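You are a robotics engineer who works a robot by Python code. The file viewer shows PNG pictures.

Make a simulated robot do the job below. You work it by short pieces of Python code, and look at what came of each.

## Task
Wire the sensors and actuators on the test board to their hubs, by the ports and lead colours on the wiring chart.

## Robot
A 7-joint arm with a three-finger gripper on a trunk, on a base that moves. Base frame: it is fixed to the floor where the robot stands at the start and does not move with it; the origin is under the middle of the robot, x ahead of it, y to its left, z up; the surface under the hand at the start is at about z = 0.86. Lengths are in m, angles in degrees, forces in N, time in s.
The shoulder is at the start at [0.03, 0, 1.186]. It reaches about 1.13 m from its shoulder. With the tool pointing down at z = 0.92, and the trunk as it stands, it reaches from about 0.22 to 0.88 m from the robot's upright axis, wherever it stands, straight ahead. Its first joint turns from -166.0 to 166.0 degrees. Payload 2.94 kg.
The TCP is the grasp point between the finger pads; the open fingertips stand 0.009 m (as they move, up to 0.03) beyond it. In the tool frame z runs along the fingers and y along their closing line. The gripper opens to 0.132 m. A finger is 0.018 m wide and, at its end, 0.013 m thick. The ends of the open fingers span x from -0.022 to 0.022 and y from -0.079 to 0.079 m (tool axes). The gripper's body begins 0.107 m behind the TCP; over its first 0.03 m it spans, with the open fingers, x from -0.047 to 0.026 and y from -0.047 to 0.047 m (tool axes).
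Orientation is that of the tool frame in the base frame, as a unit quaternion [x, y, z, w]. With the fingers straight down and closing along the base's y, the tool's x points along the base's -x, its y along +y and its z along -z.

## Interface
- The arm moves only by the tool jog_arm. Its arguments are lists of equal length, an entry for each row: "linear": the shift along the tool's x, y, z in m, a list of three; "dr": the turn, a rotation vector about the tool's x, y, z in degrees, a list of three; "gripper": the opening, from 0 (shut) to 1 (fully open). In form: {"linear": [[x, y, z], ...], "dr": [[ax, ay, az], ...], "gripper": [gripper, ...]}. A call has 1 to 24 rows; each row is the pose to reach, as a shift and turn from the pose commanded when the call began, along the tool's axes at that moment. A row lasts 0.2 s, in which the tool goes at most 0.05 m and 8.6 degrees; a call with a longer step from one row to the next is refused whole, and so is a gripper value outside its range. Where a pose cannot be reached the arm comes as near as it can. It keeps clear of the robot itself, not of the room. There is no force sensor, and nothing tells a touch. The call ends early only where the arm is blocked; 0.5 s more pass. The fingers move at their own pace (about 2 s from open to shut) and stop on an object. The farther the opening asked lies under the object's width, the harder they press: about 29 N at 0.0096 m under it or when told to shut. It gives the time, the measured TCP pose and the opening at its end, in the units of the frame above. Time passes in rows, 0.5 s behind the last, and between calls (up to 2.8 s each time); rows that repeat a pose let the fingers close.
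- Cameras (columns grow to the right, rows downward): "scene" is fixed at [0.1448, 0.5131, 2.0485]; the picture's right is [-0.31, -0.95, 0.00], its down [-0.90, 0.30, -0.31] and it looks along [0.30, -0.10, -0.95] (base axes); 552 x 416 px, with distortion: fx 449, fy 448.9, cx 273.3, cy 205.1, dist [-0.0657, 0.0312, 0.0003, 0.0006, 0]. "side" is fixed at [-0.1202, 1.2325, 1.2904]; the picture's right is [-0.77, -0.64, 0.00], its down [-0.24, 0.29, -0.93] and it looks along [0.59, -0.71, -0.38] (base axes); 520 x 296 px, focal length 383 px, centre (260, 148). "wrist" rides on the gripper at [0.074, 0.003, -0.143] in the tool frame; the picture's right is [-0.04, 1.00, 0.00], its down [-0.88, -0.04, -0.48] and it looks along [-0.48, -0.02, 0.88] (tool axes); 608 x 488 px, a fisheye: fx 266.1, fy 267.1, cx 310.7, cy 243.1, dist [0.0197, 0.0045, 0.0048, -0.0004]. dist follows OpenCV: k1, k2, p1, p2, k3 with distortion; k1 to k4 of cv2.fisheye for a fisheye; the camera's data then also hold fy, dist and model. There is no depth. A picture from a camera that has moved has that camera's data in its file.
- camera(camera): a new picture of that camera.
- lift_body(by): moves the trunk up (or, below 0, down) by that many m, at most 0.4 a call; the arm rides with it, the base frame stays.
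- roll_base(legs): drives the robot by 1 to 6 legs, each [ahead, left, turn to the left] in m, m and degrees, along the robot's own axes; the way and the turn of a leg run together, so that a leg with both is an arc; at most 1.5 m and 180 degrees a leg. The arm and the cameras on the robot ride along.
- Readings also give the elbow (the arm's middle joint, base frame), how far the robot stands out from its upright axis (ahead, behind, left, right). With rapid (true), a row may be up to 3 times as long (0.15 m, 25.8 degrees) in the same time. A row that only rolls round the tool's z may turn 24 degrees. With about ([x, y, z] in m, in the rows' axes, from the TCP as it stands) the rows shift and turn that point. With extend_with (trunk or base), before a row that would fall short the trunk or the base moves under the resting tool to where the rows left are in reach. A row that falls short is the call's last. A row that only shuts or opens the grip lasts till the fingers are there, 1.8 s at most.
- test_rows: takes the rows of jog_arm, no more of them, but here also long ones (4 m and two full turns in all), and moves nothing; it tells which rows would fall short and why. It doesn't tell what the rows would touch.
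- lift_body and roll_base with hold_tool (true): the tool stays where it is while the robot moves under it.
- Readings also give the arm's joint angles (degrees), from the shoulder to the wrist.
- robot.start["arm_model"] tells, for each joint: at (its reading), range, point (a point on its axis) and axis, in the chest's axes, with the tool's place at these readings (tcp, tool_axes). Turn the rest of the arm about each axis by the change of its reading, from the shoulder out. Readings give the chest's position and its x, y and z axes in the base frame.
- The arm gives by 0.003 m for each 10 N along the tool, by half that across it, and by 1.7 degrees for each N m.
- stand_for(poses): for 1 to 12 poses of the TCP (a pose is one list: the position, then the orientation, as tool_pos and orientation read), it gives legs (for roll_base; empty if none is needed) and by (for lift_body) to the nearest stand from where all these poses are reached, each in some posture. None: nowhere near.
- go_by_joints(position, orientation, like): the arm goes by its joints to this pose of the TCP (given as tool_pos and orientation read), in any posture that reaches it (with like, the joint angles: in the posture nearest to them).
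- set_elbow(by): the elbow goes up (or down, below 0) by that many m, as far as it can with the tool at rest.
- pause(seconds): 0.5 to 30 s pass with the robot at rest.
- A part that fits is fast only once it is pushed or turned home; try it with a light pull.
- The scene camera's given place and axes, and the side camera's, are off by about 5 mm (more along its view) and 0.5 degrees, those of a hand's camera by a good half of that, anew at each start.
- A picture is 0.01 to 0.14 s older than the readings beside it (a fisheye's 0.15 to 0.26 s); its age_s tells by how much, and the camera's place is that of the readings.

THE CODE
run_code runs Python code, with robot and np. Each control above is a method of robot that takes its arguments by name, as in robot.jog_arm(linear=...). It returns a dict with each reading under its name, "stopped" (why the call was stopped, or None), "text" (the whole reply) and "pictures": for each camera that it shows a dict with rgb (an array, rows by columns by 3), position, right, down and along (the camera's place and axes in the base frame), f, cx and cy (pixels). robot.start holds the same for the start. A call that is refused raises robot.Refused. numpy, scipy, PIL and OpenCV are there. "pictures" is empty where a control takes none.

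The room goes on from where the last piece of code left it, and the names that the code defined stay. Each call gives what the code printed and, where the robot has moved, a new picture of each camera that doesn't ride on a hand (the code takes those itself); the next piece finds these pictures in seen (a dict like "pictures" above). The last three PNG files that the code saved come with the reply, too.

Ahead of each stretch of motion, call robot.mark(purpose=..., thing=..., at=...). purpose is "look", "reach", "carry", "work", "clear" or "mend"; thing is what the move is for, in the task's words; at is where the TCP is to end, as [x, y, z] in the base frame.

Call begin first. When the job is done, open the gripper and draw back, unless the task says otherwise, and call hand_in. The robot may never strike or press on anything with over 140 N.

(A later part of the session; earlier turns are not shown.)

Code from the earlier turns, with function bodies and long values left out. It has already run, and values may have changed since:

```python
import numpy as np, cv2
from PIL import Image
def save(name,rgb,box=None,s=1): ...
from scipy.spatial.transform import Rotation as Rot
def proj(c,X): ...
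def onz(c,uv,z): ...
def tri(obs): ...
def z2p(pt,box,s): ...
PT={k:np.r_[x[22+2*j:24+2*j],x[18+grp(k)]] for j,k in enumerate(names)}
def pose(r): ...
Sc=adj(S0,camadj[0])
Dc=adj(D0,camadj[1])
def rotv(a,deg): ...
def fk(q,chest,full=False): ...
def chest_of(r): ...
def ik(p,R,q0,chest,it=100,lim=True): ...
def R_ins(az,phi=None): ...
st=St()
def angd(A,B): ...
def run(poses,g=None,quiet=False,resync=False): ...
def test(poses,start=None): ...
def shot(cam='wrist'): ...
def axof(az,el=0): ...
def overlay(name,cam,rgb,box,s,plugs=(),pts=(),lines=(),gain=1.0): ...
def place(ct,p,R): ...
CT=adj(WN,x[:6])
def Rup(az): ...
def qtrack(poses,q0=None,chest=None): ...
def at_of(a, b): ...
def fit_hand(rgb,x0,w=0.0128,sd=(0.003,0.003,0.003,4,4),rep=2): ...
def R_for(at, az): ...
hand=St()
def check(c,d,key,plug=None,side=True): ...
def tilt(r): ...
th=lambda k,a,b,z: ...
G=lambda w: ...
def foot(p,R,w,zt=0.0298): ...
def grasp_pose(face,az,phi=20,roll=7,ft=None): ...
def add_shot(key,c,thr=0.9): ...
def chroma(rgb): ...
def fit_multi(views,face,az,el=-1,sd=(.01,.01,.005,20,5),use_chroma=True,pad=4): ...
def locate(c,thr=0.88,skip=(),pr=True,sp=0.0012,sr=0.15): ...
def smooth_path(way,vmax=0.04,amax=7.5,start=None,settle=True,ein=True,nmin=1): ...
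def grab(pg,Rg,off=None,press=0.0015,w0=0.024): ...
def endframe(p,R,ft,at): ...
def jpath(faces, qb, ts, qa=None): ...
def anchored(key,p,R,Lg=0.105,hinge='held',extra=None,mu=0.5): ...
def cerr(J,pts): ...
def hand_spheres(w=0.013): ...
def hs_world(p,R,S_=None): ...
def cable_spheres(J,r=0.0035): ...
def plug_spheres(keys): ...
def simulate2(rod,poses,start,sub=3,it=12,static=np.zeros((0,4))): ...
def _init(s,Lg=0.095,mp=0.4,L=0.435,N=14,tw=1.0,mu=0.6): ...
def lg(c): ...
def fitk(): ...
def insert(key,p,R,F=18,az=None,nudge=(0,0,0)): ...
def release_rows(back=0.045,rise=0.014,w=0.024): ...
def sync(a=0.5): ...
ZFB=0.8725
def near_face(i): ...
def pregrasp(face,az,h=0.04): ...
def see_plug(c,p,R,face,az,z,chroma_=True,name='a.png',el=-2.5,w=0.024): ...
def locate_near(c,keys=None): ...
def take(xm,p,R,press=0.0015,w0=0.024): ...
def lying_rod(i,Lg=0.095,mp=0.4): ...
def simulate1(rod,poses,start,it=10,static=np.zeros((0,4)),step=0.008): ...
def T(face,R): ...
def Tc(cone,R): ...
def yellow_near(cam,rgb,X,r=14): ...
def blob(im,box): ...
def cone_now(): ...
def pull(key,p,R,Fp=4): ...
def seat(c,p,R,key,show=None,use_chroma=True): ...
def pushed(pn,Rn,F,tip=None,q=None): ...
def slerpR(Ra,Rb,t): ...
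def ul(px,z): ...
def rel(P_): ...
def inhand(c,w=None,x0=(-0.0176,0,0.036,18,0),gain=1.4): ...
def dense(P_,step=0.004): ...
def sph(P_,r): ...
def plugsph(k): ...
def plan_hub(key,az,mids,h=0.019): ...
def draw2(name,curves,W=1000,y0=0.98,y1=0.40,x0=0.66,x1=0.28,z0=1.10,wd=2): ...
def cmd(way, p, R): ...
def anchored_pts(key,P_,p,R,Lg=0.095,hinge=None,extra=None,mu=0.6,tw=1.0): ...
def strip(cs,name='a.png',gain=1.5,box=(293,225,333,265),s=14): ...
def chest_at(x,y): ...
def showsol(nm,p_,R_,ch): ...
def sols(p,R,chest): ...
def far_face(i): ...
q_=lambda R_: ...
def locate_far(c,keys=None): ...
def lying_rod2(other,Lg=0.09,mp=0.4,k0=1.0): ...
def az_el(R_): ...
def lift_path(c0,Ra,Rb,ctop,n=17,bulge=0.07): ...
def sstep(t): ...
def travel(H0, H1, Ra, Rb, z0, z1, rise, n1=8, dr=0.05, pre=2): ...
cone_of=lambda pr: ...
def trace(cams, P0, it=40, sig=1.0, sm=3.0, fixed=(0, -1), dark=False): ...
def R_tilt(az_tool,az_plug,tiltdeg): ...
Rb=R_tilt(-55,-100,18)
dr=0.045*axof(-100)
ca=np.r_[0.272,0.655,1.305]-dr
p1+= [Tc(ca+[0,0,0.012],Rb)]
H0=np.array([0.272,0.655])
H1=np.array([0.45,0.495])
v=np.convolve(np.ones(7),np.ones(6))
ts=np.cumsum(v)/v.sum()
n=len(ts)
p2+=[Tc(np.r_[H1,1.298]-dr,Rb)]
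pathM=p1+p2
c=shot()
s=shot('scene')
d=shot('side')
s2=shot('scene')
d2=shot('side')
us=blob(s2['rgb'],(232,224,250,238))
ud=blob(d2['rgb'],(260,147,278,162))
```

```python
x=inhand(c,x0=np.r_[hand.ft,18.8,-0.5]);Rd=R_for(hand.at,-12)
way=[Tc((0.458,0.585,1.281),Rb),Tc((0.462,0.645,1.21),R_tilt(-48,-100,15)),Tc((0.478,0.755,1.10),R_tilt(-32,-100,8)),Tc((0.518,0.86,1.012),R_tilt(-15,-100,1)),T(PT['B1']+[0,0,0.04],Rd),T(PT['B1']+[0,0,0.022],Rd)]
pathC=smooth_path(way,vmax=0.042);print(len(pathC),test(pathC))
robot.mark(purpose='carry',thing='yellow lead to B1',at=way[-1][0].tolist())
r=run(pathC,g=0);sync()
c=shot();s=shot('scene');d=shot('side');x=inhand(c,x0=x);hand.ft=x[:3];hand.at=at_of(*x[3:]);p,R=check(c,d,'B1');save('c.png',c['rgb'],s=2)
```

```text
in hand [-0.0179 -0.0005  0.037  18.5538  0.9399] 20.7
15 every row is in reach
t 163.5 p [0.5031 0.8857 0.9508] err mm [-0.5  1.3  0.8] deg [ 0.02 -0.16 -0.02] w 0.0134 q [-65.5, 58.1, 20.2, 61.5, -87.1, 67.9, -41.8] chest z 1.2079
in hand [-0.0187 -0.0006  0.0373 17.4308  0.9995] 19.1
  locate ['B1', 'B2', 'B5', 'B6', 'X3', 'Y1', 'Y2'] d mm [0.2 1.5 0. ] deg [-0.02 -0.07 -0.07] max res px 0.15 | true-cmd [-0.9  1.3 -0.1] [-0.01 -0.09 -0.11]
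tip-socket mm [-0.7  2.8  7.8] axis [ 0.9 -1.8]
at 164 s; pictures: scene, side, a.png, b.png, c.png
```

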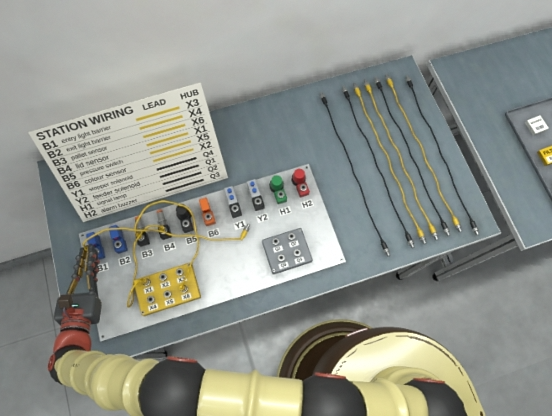

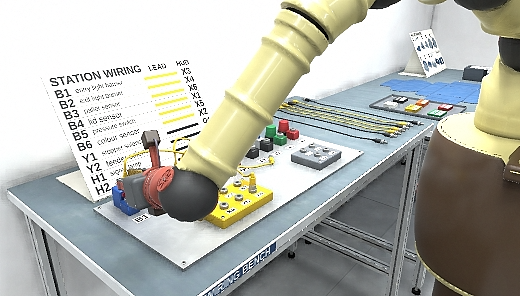

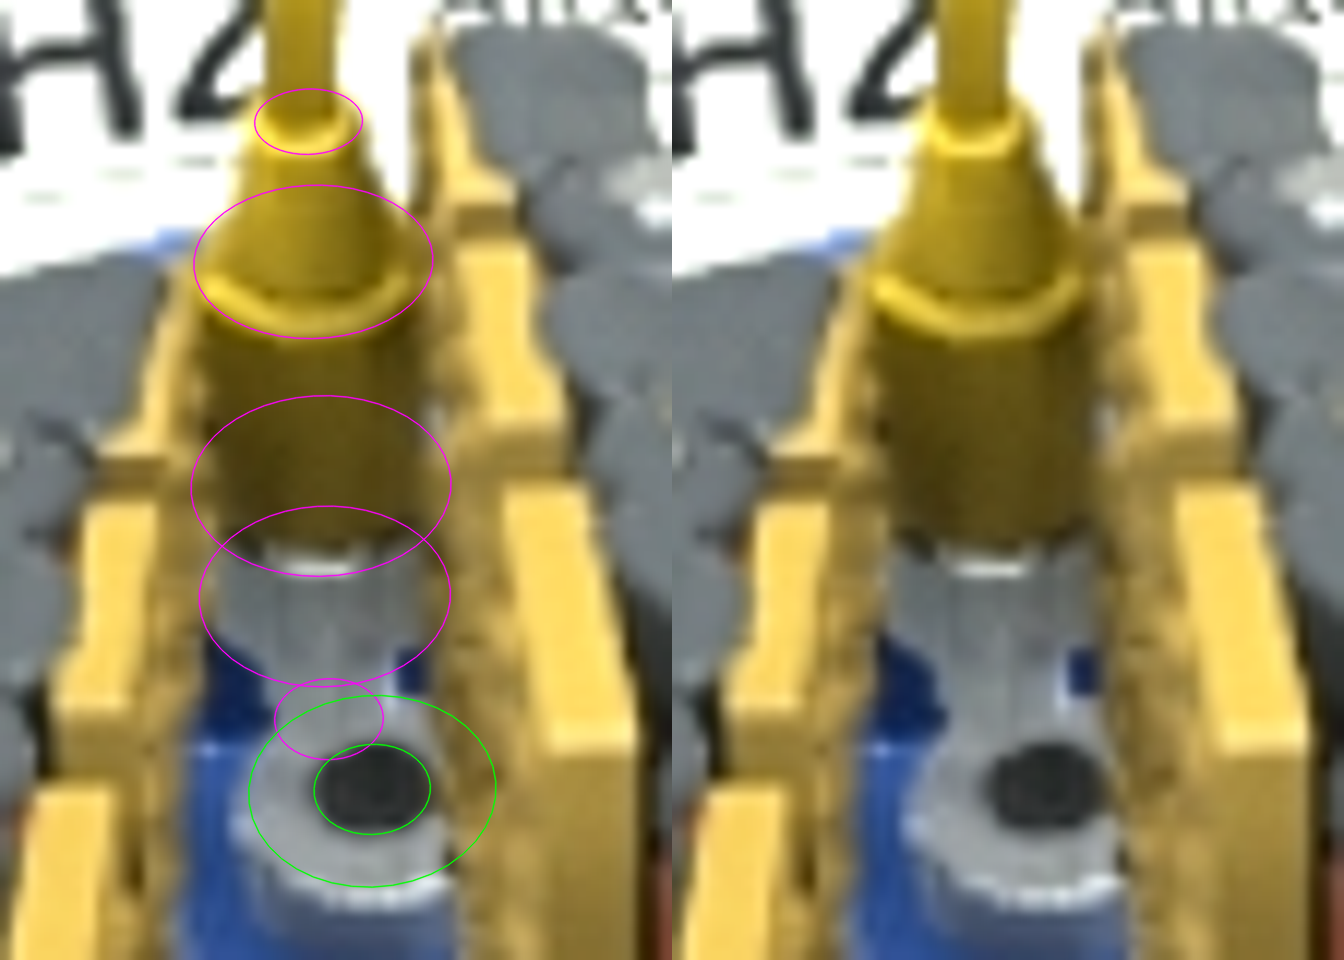

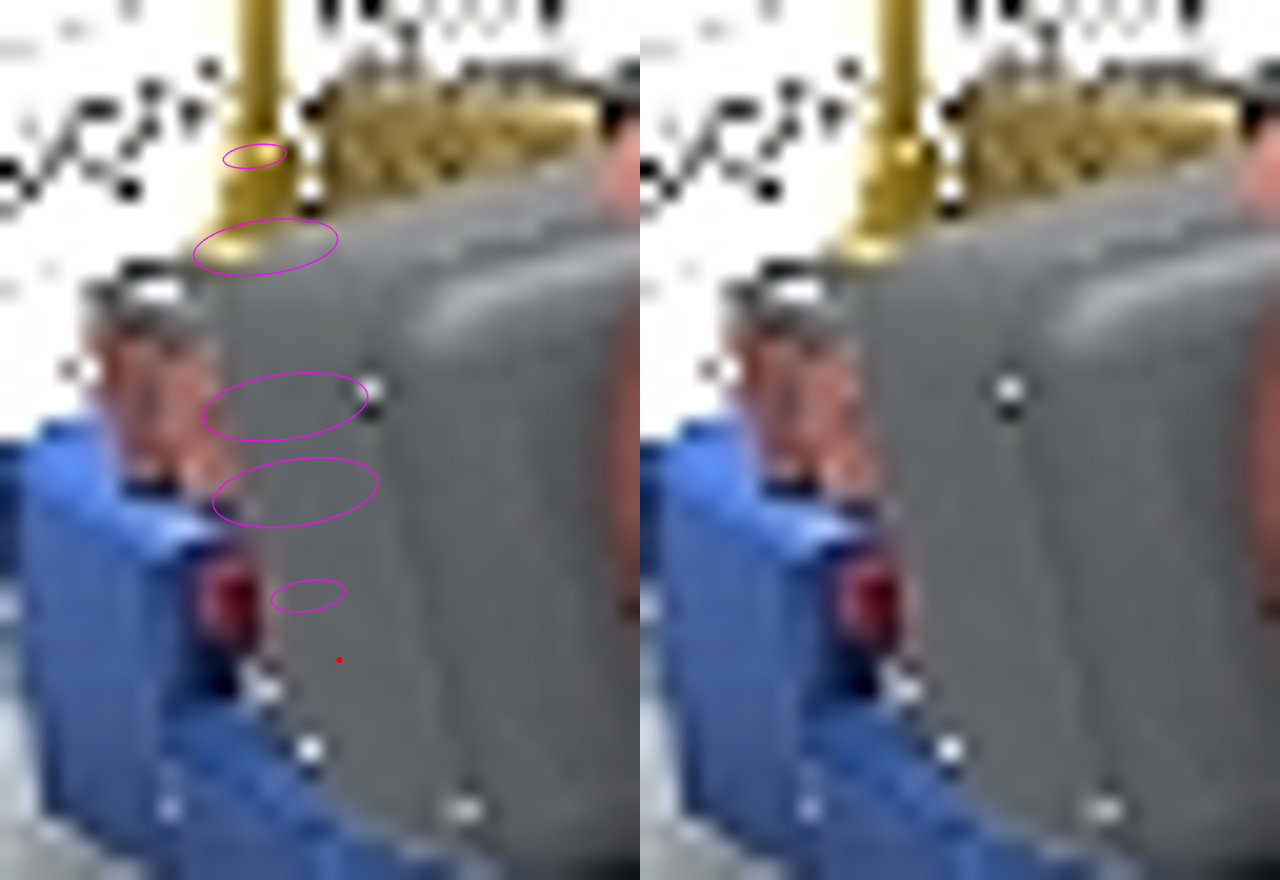

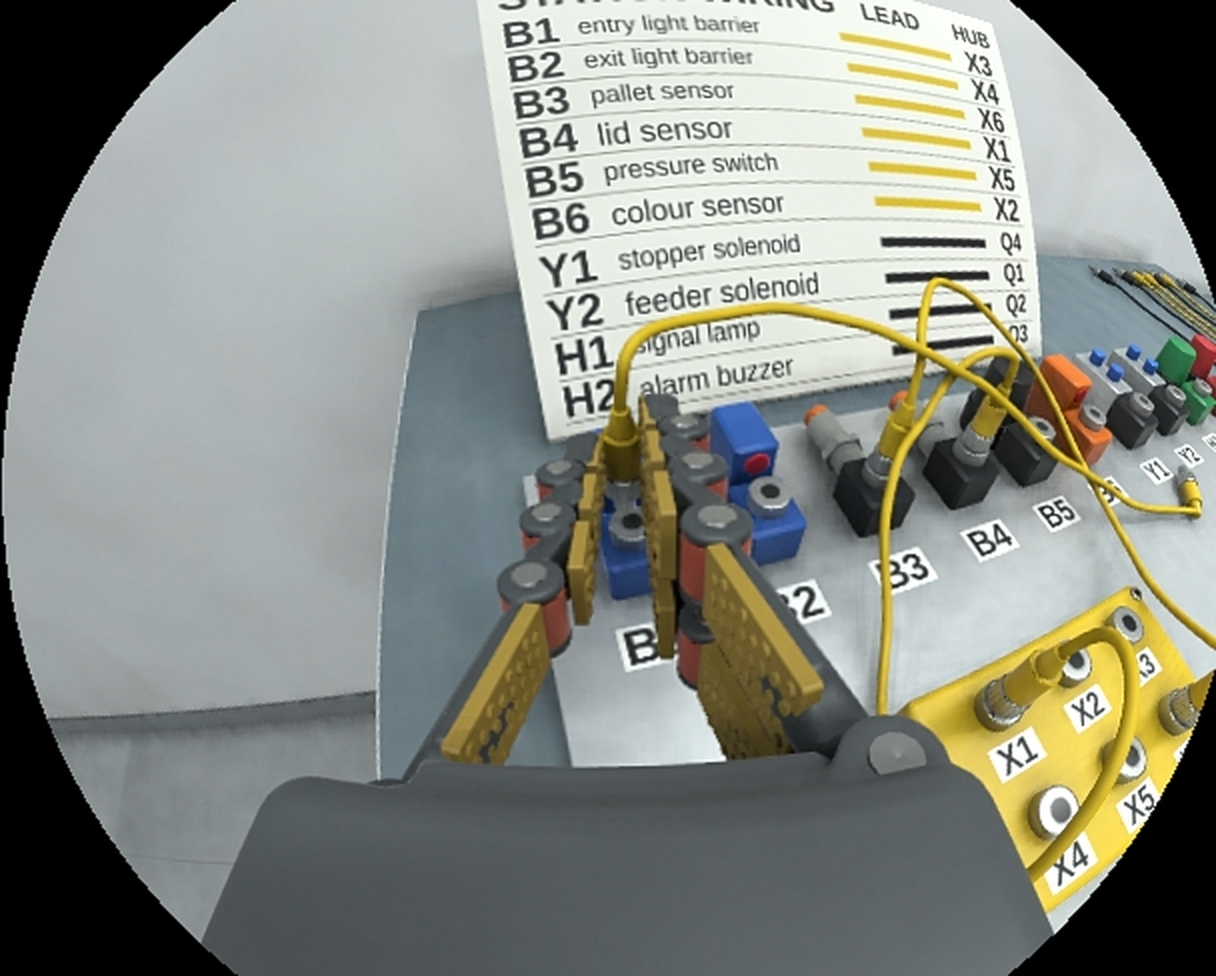

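```python
def inhand(c,w=None,x0=(-0.0173,0,0.0363,18.8,0),gain=1.4,sd=(0.002,0.001,0.0002,0.3,1.5),set_=True):
    x,e=fit_hand(c['rgb'],np.array(x0),w=st.r['width'] if w is None else w,sd=sd);print('in hand',x,round(e,1))
    a=overlay(None,CT,c['rgb'],(285,195,341,275),12,[(x[:3],at_of(*x[3:]))],gain=gain);b=overlay(None,CT,c['rgb'],(285,195,341,275),12,gain=gain);Image.fromarray(np.hstack([a,b])).save('a.png')
    if set_:hand.ft=x[:3];hand.at=at_of(*x[3:])
    return x
x=inhand(c);p,R=check(c,d,'B1',side=False)
```

```text
in hand [-0.0178 -0.0002  0.0363 18.5409  0.2956] 19.0
  locate ['B1', 'B2', 'B5', 'B6', 'X3', 'Y1', 'Y2'] d mm [0.2 1.5 0. ] deg [-0.02 -0.07 -0.07] max res px 0.15 | true-cmd [-0.9  1.3 -0.1] [-0.01 -0.09 -0.11]
tip-socket mm [-1.2  2.3  8.9] axis [-0.1 -0.8]
at 164 s; pictures: a.png
```

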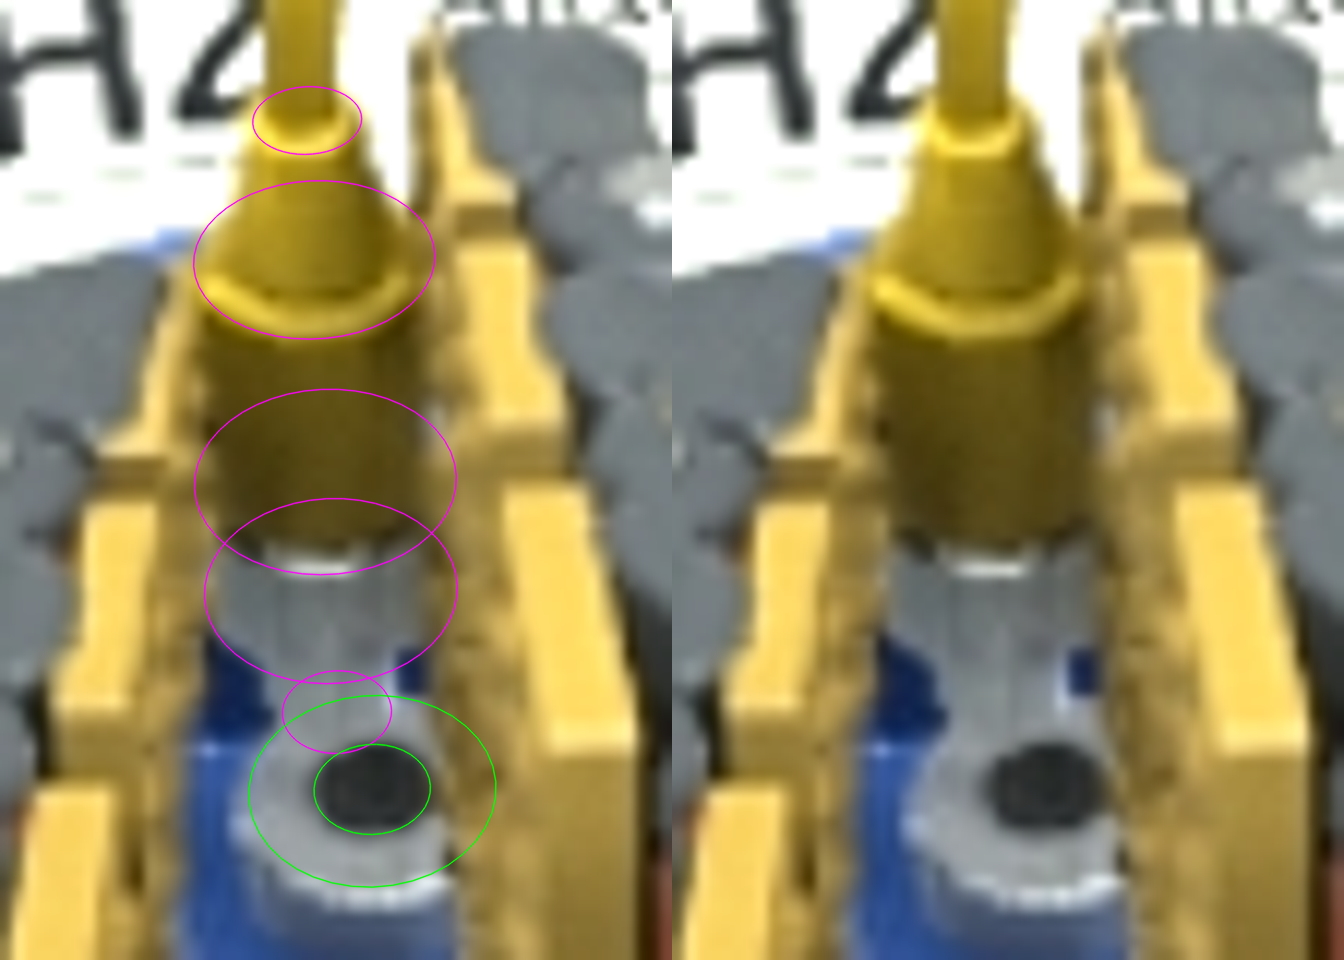

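```python
hand.ft[1]=-0.0004
r=insert('B1',p,R,F=13,az=-12)
c=shot();p,R=check(c,None,'B1',side=False)
```

```text
t 166.2 p [0.5037 0.8848 0.9289] err mm [ 0.   2.8 11. ] deg [ 0.15 -1.23 -0.17] w 0.0134 q [-65.5, 61.2, 20.0, 59.4, -87.5, 68.0, -41.9] chest z 1.208
tilt change [-2.  -2.6]
  locate ['B2', 'B6', 'X4', 'Y1'] d mm [-0.4  0.5 -0.7] deg [-0.06 -0.05 -0.1 ] max res px 0.12 | true-cmd [-0.6  2.2  9.2] [ 0.08 -1.3  -0.27]
tip-socket mm [ -0.4  -0.2 -14.2] axis [-0.1  0.1]
at 166 s; pictures: scene, side, a.png
```

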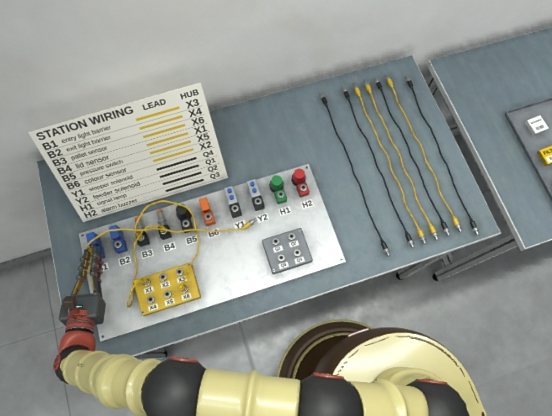

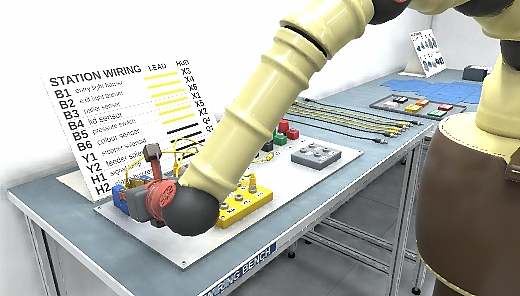

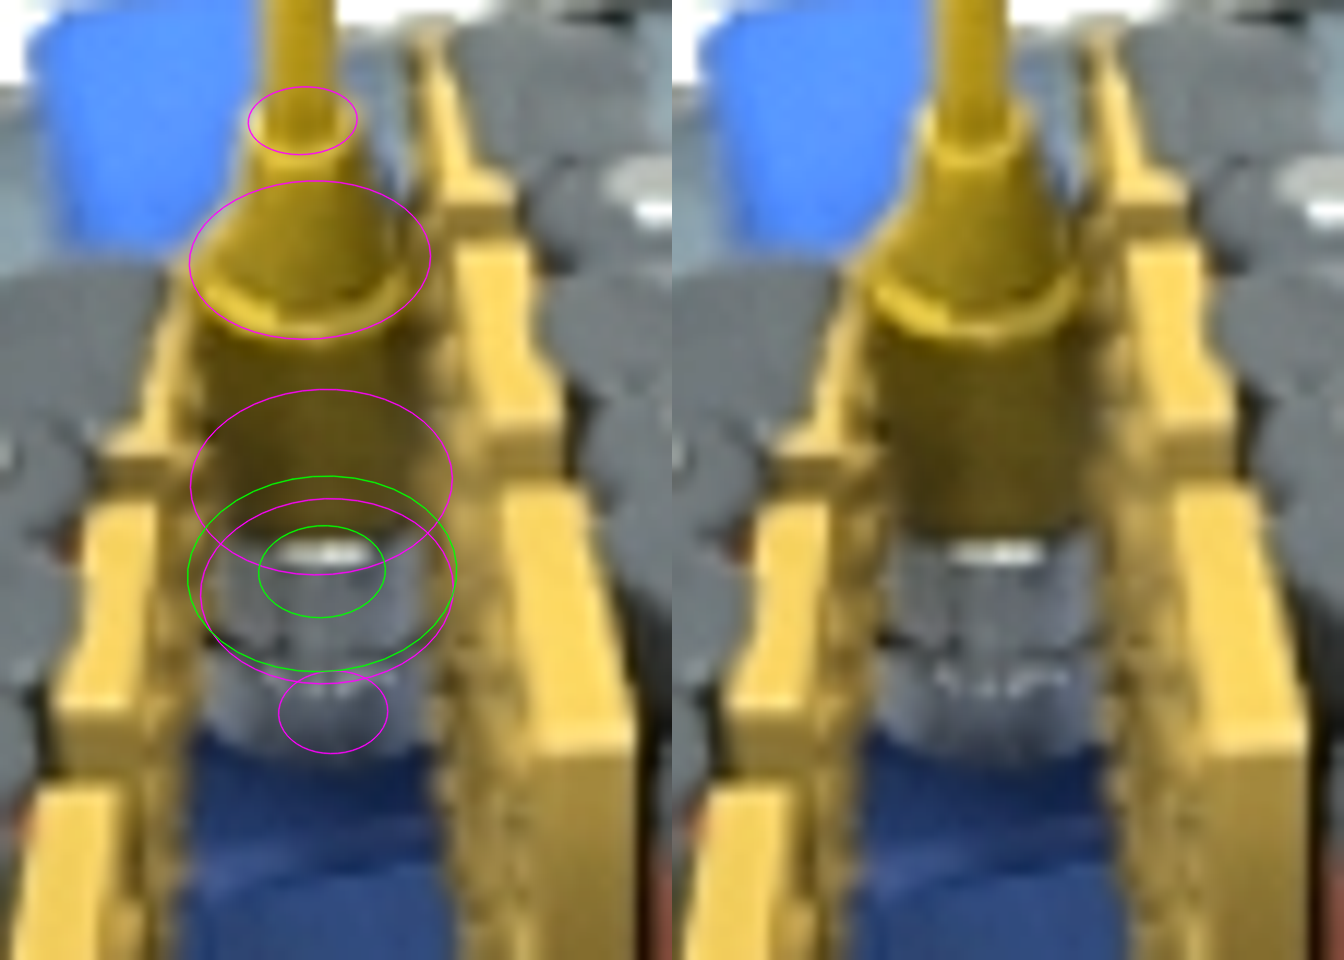

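```python
cA=c;r=pull('B1',p,R,Fp=4)
c=shot();p,R=check(c,None,'B1',side=False);strip([cA,c]);s=shot('scene');d=shot('side')
save('b.png',s['rgb'],box=(205,195,275,250),s=14);save('c.png',c['rgb'],box=(440,130,608,330),s=5)
```

```text
t 168.4 p [0.5041 0.8844 0.9291] err mm [-0.7  1.2 -1.4] deg [0.12 0.47 0.38] w 0.0128 q [-65.4, 59.7, 20.7, 60.8, -88.1, 67.3, -41.1] chest z 1.2083
tilt change [0.  0.1]
  locate ['B2', 'B5', 'B6', 'X4', 'Y1'] d mm [-0.6  0.9 -1.3] deg [-0.11 -0.18 -0.06] max res px 0.08 | true-cmd [-1.5  0.7 -3.3] [-0.04  0.33  0.32]
tip-socket mm [ -0.4  -0.1 -14.1] axis [ 0.1 -0. ]
at 169 s; pictures: scene, side, a.png, b.png, c.png
```

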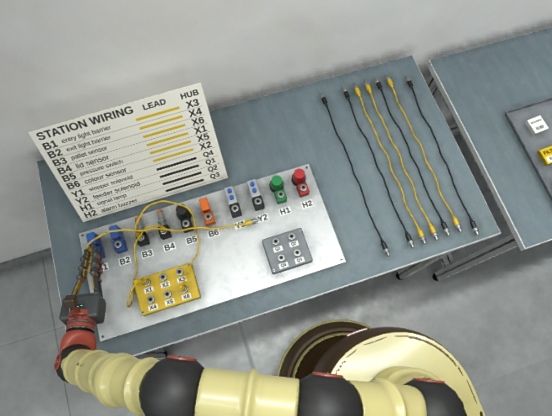

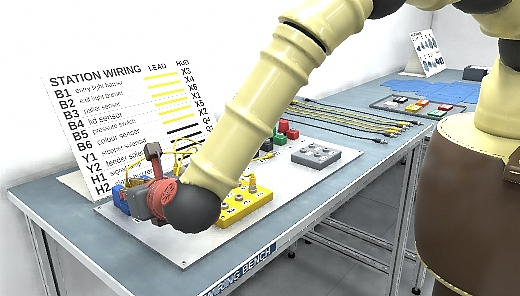

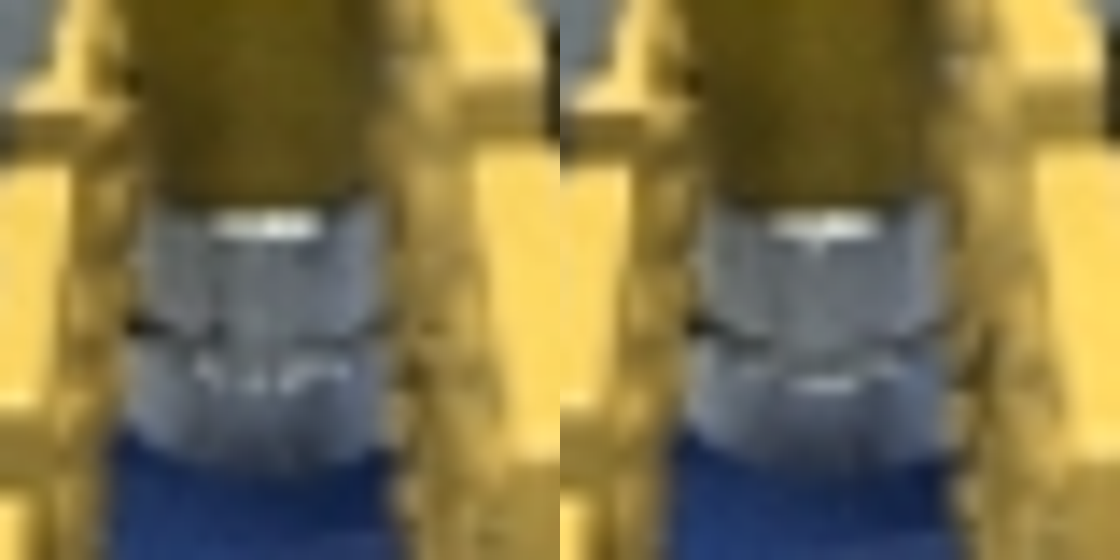

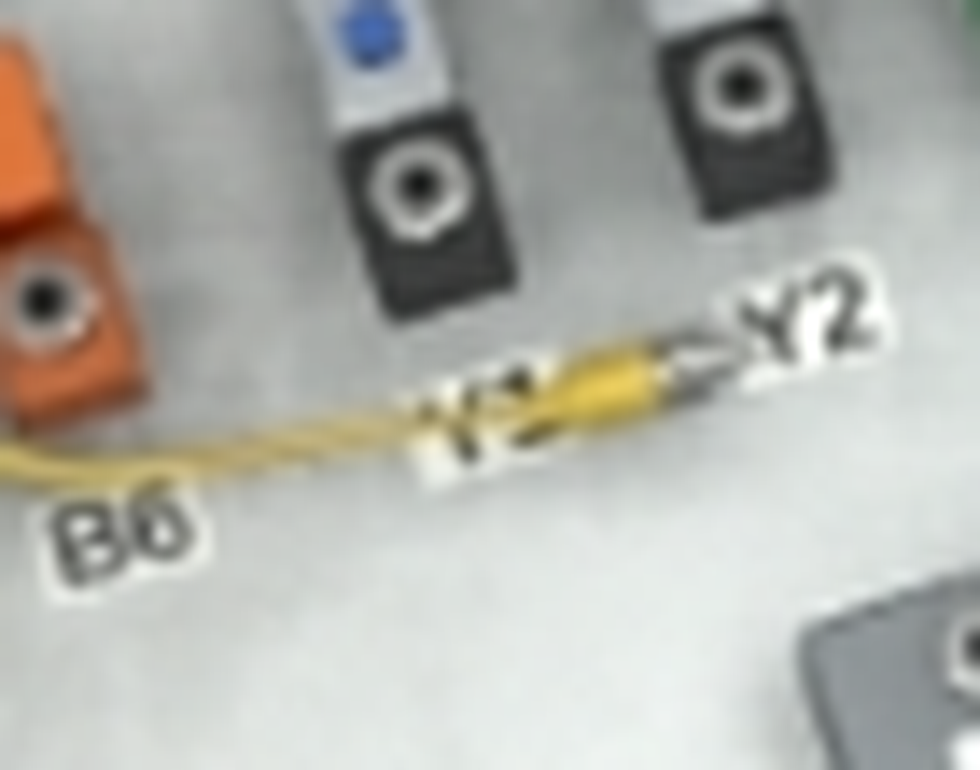

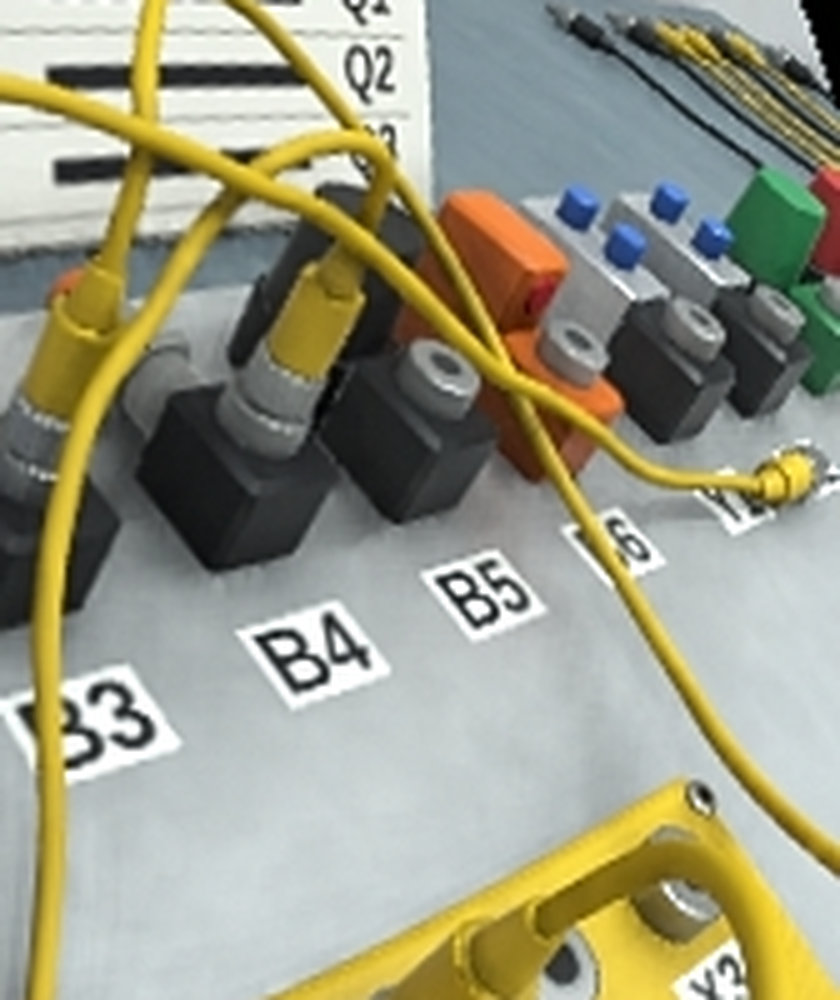

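```python
def free_plug(face,az,z=ZFB,cams=('scene','side'),name='a.png',use_chroma=True):
    S={'scene':Sc,'side':Dc};v=[(S[k],shot(k)['rgb']) for k in cams]
    x,e=fit_multi(v,np.r_[face[:2],z],az,-2.5,sd=(.02,.02,1e-5,40,1e-2),use_chroma=use_chroma);print('free plug',np.round(x,4),round(e,1))
    ims=[]
    for cm,im in v:
        u=proj(cm,x[:3]+0.015*axof(x[3]))[0].astype(int);ims.append(overlay(None,cm,im,(u[0]-25,u[1]-22,u[0]+25,u[1]+22),14,[(x[:3],axof(*x[3:]))],lines=foot(*grasp_pose(x[:3],x[3]),0.022)))
    Image.fromarray(np.hstack(ims)).save(name);return x
f_=onz(Sc,z2p((700,365),(205,195,275,250),14)[None],ZFB)[0];print(f_)
xs=free_plug(f_,88)
```

```text
[0.4886 0.4513 0.8725]
free plug [ 0.4898  0.451   0.8725 88.1103 -2.4998] 5.8
at 169 s; pictures: a.png
```

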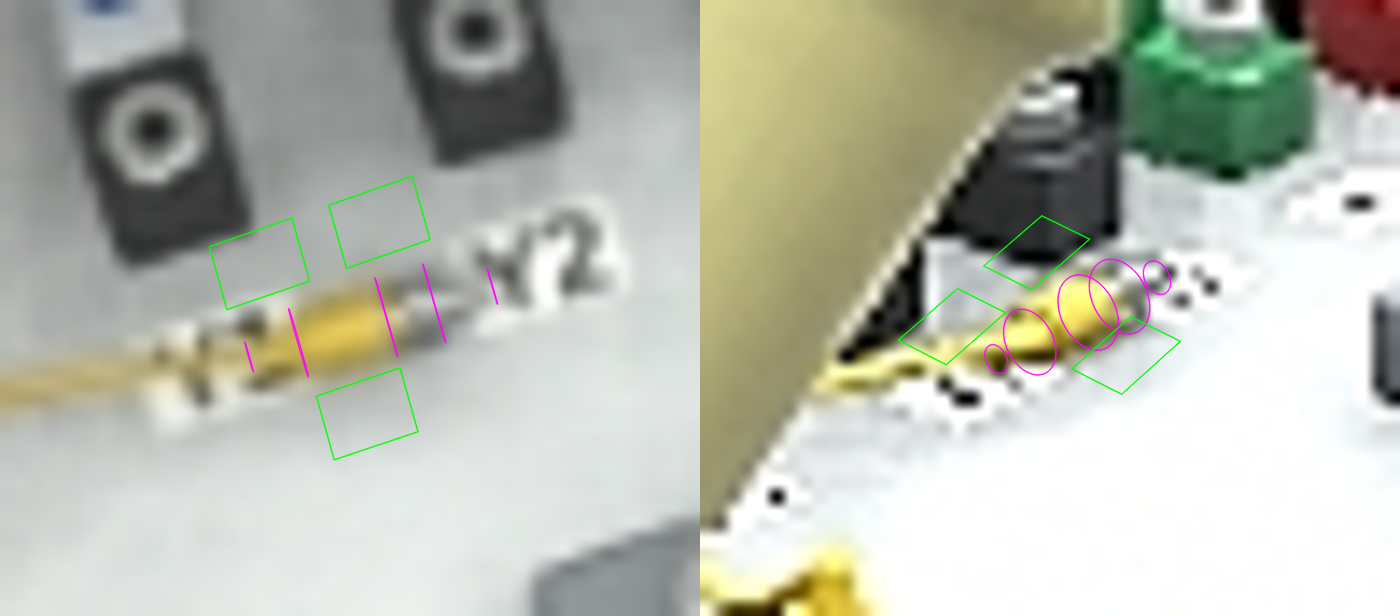

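```python
def blend(way,qb,start,n=None,t0=0.0,t1=1.0,vmax=0.043,amax=8.2,qa=None):
    # positions along the way, orientations from a joint-space blend toward qb
    qa=np.array(st.r['joint angles']) if qa is None else qa;ch=chest_of(st.r);Rend=way[-1][1]
    for vm in np.arange(vmax,0.01,-0.002):
        ps=smooth_path([(w_[0],start[1]) for w_ in way],vmax=vm,start=start);P_=np.array([start[0]]+[x[0] for x in ps]);s_=np.cumsum(np.linalg.norm(np.diff(P_,axis=0),axis=1));s_/=s_[-1]
        ts=np.clip((s_-t0)/(t1-t0),0,1);E0=Rot.from_matrix(start[1]@fk(qa,ch)[1].T).as_rotvec();E1=Rot.from_matrix(Rend@fk(qb,ch)[1].T).as_rotvec()
        out=[(x[0],Rot.from_rotvec(E0*(1-t)+E1*t).as_matrix()@fk(qa+(qb-qa)*t,ch)[1]) for x,t in zip(ps,ts)]
        if max(angd(a[1],b[1]) for a,b in zip([start]+out,out))<amax:break
    return out
pre,Rg=pregrasp(xs[:3],xs[3],h=0.05);ch=chest_of(st.r);S_=sols(pre,Rg,ch);print(np.round(S_))
pre_,gs,w1=release_rows(back=0.035,rise=0.02,w=0.021)
qb=[q for q in S_ if q[5]>0][0]
path=blend([w1,(np.array([0.43,0.83,1.07]),Rg),(np.array([0.43,0.62,1.09]),Rg),(np.array([0.475,0.50,1.01]),Rg),(pre,Rg)],qb,st.neutral,t0=0.04,t1=0.97)
print(len(path),angd(st.Rc,Rg));print(np.round(qtrack(path)[::2]));print(np.round([[np.degrees(np.arctan2(x[1][1,2],x[1][0,2])),np.degrees(np.arcsin(-x[1][2,2]))] for x in path[::3]]))
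```

```text
[[-30.  31.  18.  97. -30.  44. 147.]]
39 122.3830645483096
[[-66.  60.  20.  60. -87.  68. -42.   0.]
 [-68.  57.  21.  62. -83.  69. -37.   0.]
 [-68.  53.  21.  63. -77.  70. -28.   0.]
 [-68.  49.  22.  65. -71.  71. -19.   0.]
 [-67.  45.  22.  66. -66.  72. -10.   0.]
 [-67.  41.  22.  67. -61.  73.  -0.   0.]
 [-65.  37.  23.  69. -57.  73.  10.   0.]
 [-63.  33.  25.  72. -54.  72.  23.   0.]
 [-61.  29.  27.  74. -51.  71.  35.   0.]
 [-58.  25.  29.  77. -48.  69.  47.   0.]
 [-56.  21.  30.  79. -45.  68.  58.   0.]
 [-53.  17.  32.  81. -42.  66.  70.   0.]
 [-49.  15.  34.  83. -40.  64.  81.   0.]
 [-46.  14.  35.  83. -37.  61.  92.   0.]
 [-42.  14.  37.  83. -35.  59. 104.   0.]
 [-38.  14.  39.  83. -33.  56. 115.   0.]
 [-34.  14.  40.  82. -30.  53. 126.   0.]
 [-31.  15.  42.  81. -28.  51. 138.   0.]
 [-30.  17.  43.  79. -28.  48. 143.   0.]
 [-30.  17.  44.  79. -28.  48. 143.   0.]]
[[-12.  19.]
 [-16.  22.]
 [-21.  26.]
 [-27.  31.]
 [-32.  36.]
 [-38.  40.]
 [-43.  45.]
 [-49.  49.]
 [-54.  54.]
 [-60.  58.]
 [-65.  62.]
 [-70.  66.]
 [-73.  69.]]
at 169 s; pictures: none, as the robot has not moved
```

```python
def jline(qa,qb,n=12):
    ch=chest_of(st.r);out=[]
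    for t in np.linspace(0,1,n):
        p_,R_=fk(qa+(qb-qa)*t,ch);out.append(np.r_[p_+0.03*R_[:,2],np.degrees(np.arctan2(R_[1,2],R_[0,2])),np.degrees(np.arcsin(-R_[2,2]))])
    return np.array(out)
up=(np.array([0.44,0.85,1.08]),R_ins(-28,34))
path=smooth_path([w1,up],vmax=0.042,start=st.neutral);Q=qtrack(path);qa=Q[-1,:7];print(len(path),qa.round())
np.set_printoptions(suppress=True,precision=3)
print(jline(qa,qb))
```

```text
7 [-67.  45.  15.  67. -59.  74. -56.]
[[  0.462   0.838   1.063 -28.     34.   ]
 [  0.479   0.802   1.045 -31.555  37.46 ]
 [  0.492   0.766   1.029 -35.241  40.888]
 [  0.502   0.73    1.013 -39.053  44.273]
 [  0.509   0.694   0.998 -42.986  47.609]
 [  0.513   0.658   0.984 -47.036  50.884]
 [  0.514   0.624   0.971 -51.197  54.093]
 [  0.513   0.59    0.959 -55.462  57.226]
 [  0.509   0.558   0.949 -59.825  60.276]
 [  0.504   0.528   0.939 -64.276  63.236]
 [  0.497   0.499   0.931 -68.8    66.099]
 [  0.489   0.471   0.923 -73.377  68.858]]
at 169 s; pictures: none, as the robot has not moved
```

```python
def gbj(p_,R_,like):
    r=robot.go_by_joints(position=np.array(p_).tolist(),orientation=Rot.from_matrix(R_).as_quat().tolist(),like=np.array(like).tolist())
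    st.r=r;pp,RR=pose(r);print('t',r['clock'],'err',np.round((pp-p_)*1e3,1),np.round(np.degrees(Rot.from_matrix(RR@R_.T).as_rotvec()),2),r['joint angles'],r['stopped'])
    st.pc,st.Rc=np.array(p_,float),R_.copy()
    if r['stopped']:st.pc,st.Rc=pp,RR
    else:sync()
    return r
up=(np.array([0.425,0.845,1.11]),R_ins(-28,34))
path=smooth_path([w1,up],vmax=0.045,start=st.neutral)
robot.mark(purpose='clear',thing='plug in B1',at=up[0].tolist())
r=run(pre_+path,g=gs+[G(0.021)]*len(path))
s=shot('scene');xs=free_plug(xs[:3],xs[3])
pre,Rg=pregrasp(xs[:3],xs[3],h=0.05);qb,e=ik(pre,Rg,qb,chest_of(st.r));print(jline(np.array(st.r['joint angles']),qb)[::2])
```

```text
t 171.2 p [0.426 0.844 1.11 ] err mm [ 1.  -0.8 -0.3] deg [0.31 0.31 0.22] w 0.0205 q [-67.7, 40.1, 15.2, 70.2, -58.6, 74.5, -56.6] chest z 1.2083
free plug [ 0.49   0.451  0.873 87.051 -2.5  ] 5.6
[[  0.445   0.831   1.097 -27.636  34.199]
 [  0.478   0.762   1.056 -34.973  41.032]
 [  0.498   0.691   1.018 -42.866  47.714]
 [  0.506   0.623   0.985 -51.288  54.168]
 [  0.505   0.558   0.957 -60.209  60.324]
 [  0.496   0.499   0.933 -69.592  66.117]]
at 171 s; pictures: scene, side, a.png
```

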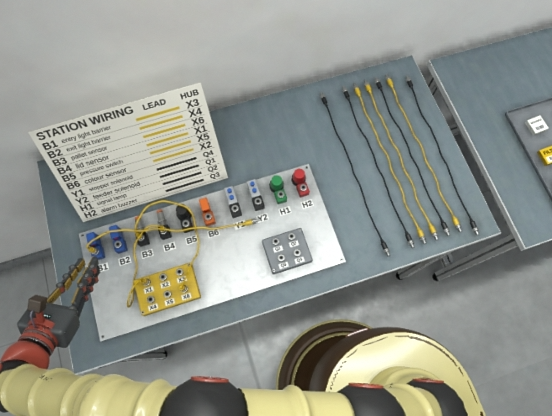

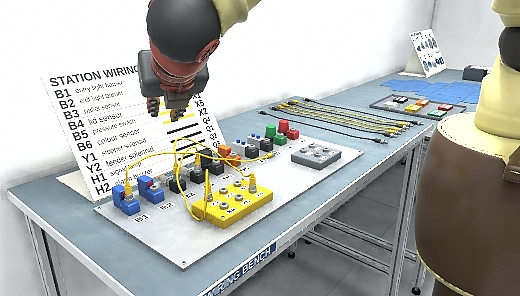

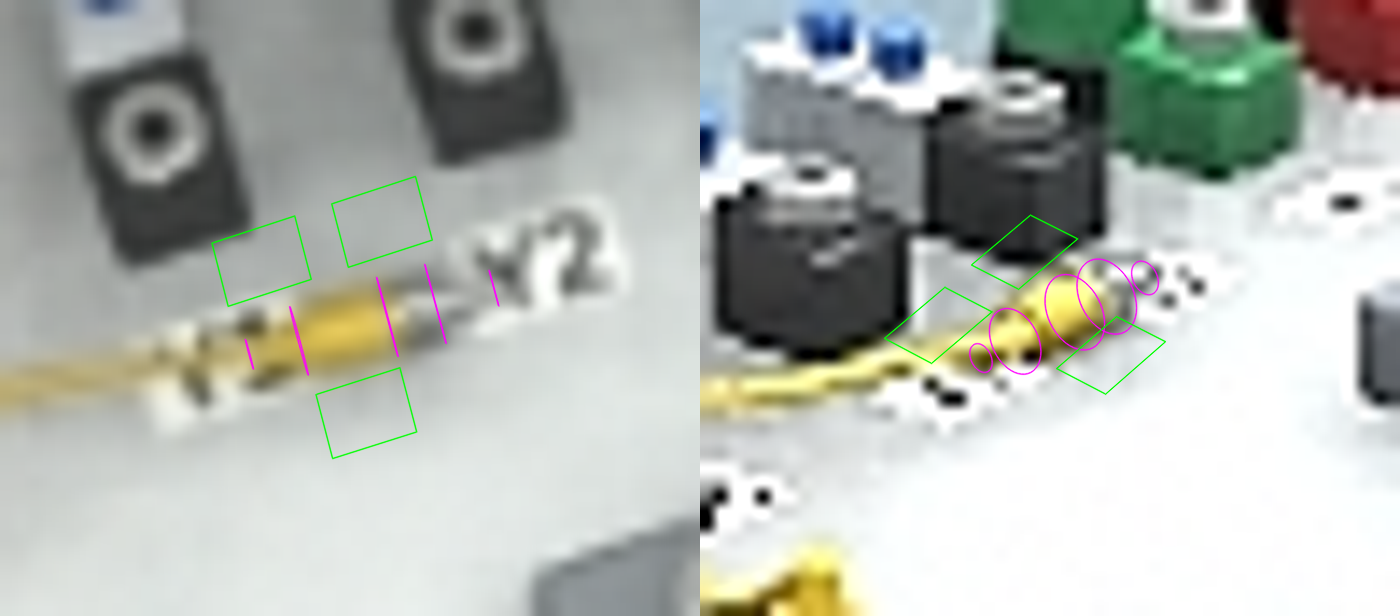

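```python
pre=pre+[-0.003,0,0.003]
robot.mark(purpose='reach',thing='free plug of the yellow lead in B1',at=grasp_pose(xs[:3],xs[3])[0].tolist())
r=gbj(pre,Rg,qb)
c=shot();p,R=locate(c);xm=see_plug(c,p,R,xs[:3],xs[3],ZFB,w=0.0205);save('b.png',c['rgb'],s=2)
```

```text
t 176.2 err [ 1.3 -1.3  0.1] [ 0.04  0.12 -0.12] [-30.1, 16.9, 42.7, 80.5, -27.4, 48.6, 144.4] None
  locate ['B6', 'Q1', 'Q3', 'Q4', 'Y1'] d mm [-0.7  3.4 -0.7] deg [-0.07  0.17  0.37] max res px 0.16 | true-cmd [-0.6  2.2  0.5] [0.01 0.22 0.28]
plug [ 0.489  0.45   0.872 87.529 -2.5  ] rms 7.1 moved [-0.4 -0.8 -0. ]
at 176 s; pictures: scene, side, a.png, b.png
```

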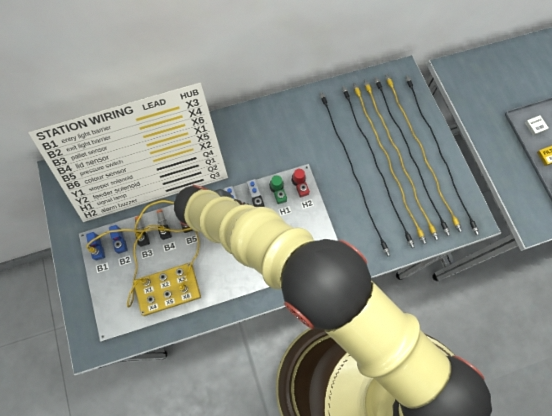

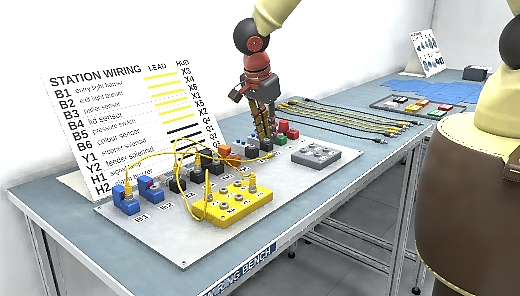

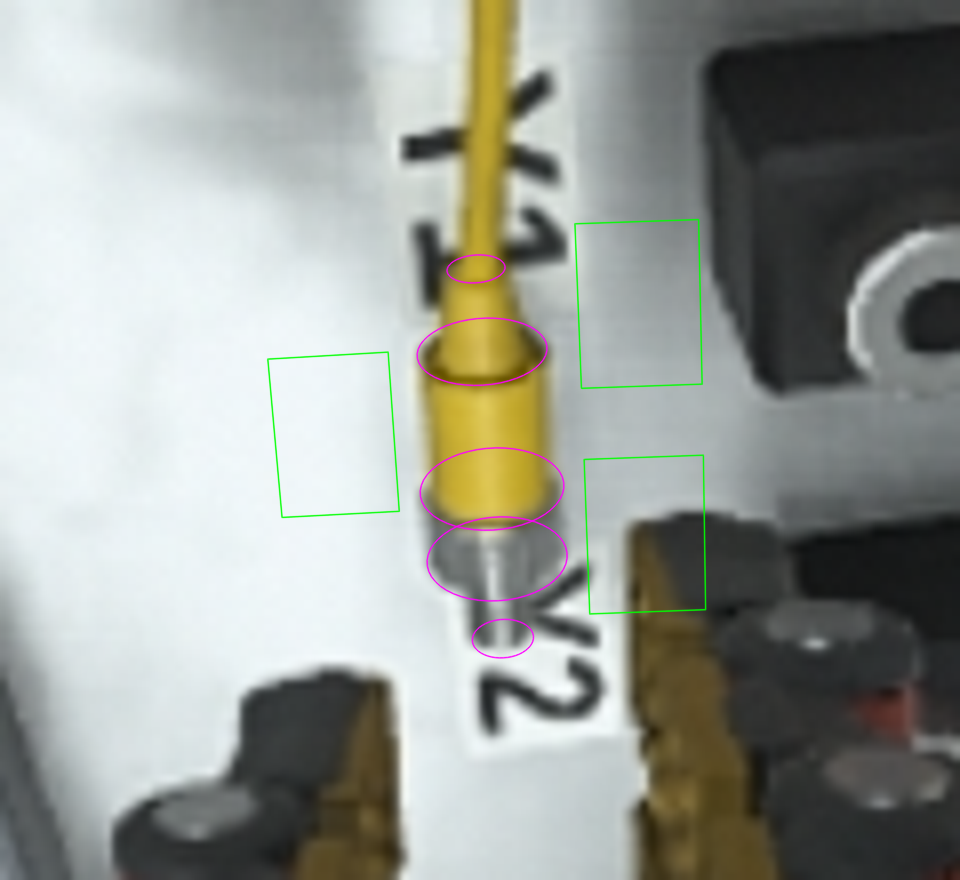

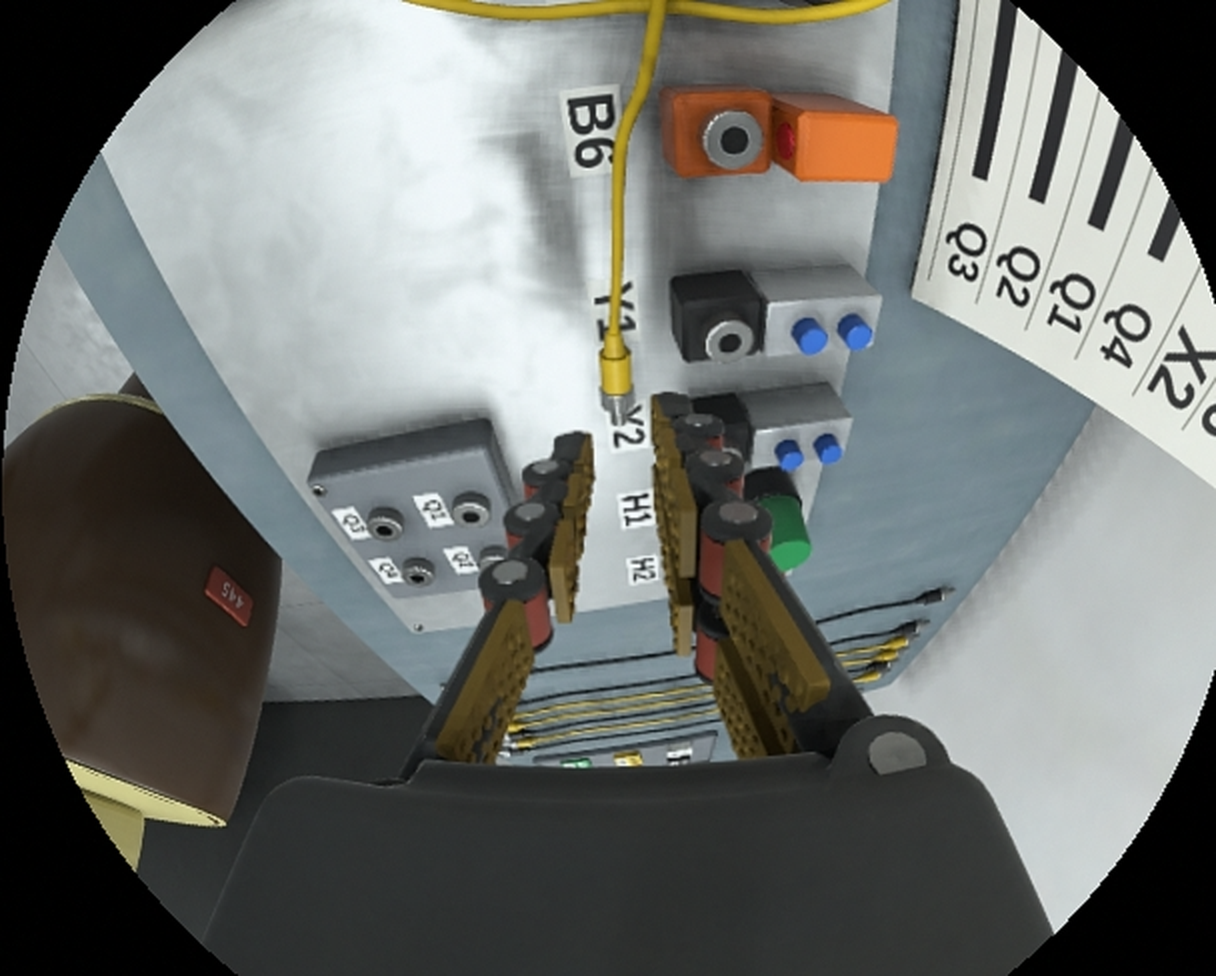

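```python
def take2(xm,p,R,dyaw=0,dlat=0,roll=7,press=0.001,w0=0.021,du=0):
    ax=axof(xm[3]);lt=np.cross([0,0,1.],ax);mid=xm[:3]+ax*(0.021+du)+lt*dlat;az=xm[3]+dyaw
    pg,Rg=grasp_pose(mid-axof(az)*0.021,az,roll=roll);t0=tilt(st.r)[0]
    r=grab(pg,Rg@R.T@st.Rc,off=p-st.pc,press=press,w0=w0);print('tilt',np.round((tilt(r)[0]-t0)*1e3,1))
    c=shot();x=inhand(c,sd=(0.002,0.001,0.0005,0.7,1.5));return c
cam=place(CT,p,R);u=proj(cam,xm[:3]+0.015*axof(xm[3]))[0].astype(int);bx=(u[0]-60,u[1]-55,u[0]+60,u[1]+55)
print(onz(cam,z2p((712,250),bx,8)[None],.8645),onz(cam,z2p((755,250),bx,8)[None],.891))
c=take2(xm,p,R,dyaw=7,dlat=0.0015,roll=8)
```

```text
[[0.517 0.482 0.865]] [[0.516 0.498 0.891]]
t 178.7 p [0.485 0.476 0.901] err mm [0.4 0.  1.8] deg [ 0.15 -0.15  0.13] w 0.0134 q [-30.3, 18.8, 46.9, 80.6, -34.5, 40.3, 145.3] chest z 1.2083
tilt [-0.3 -0.2]
in hand [-0.017 -0.     0.036 19.446  0.001] 24.4
at 179 s; pictures: scene, side, a.png
```

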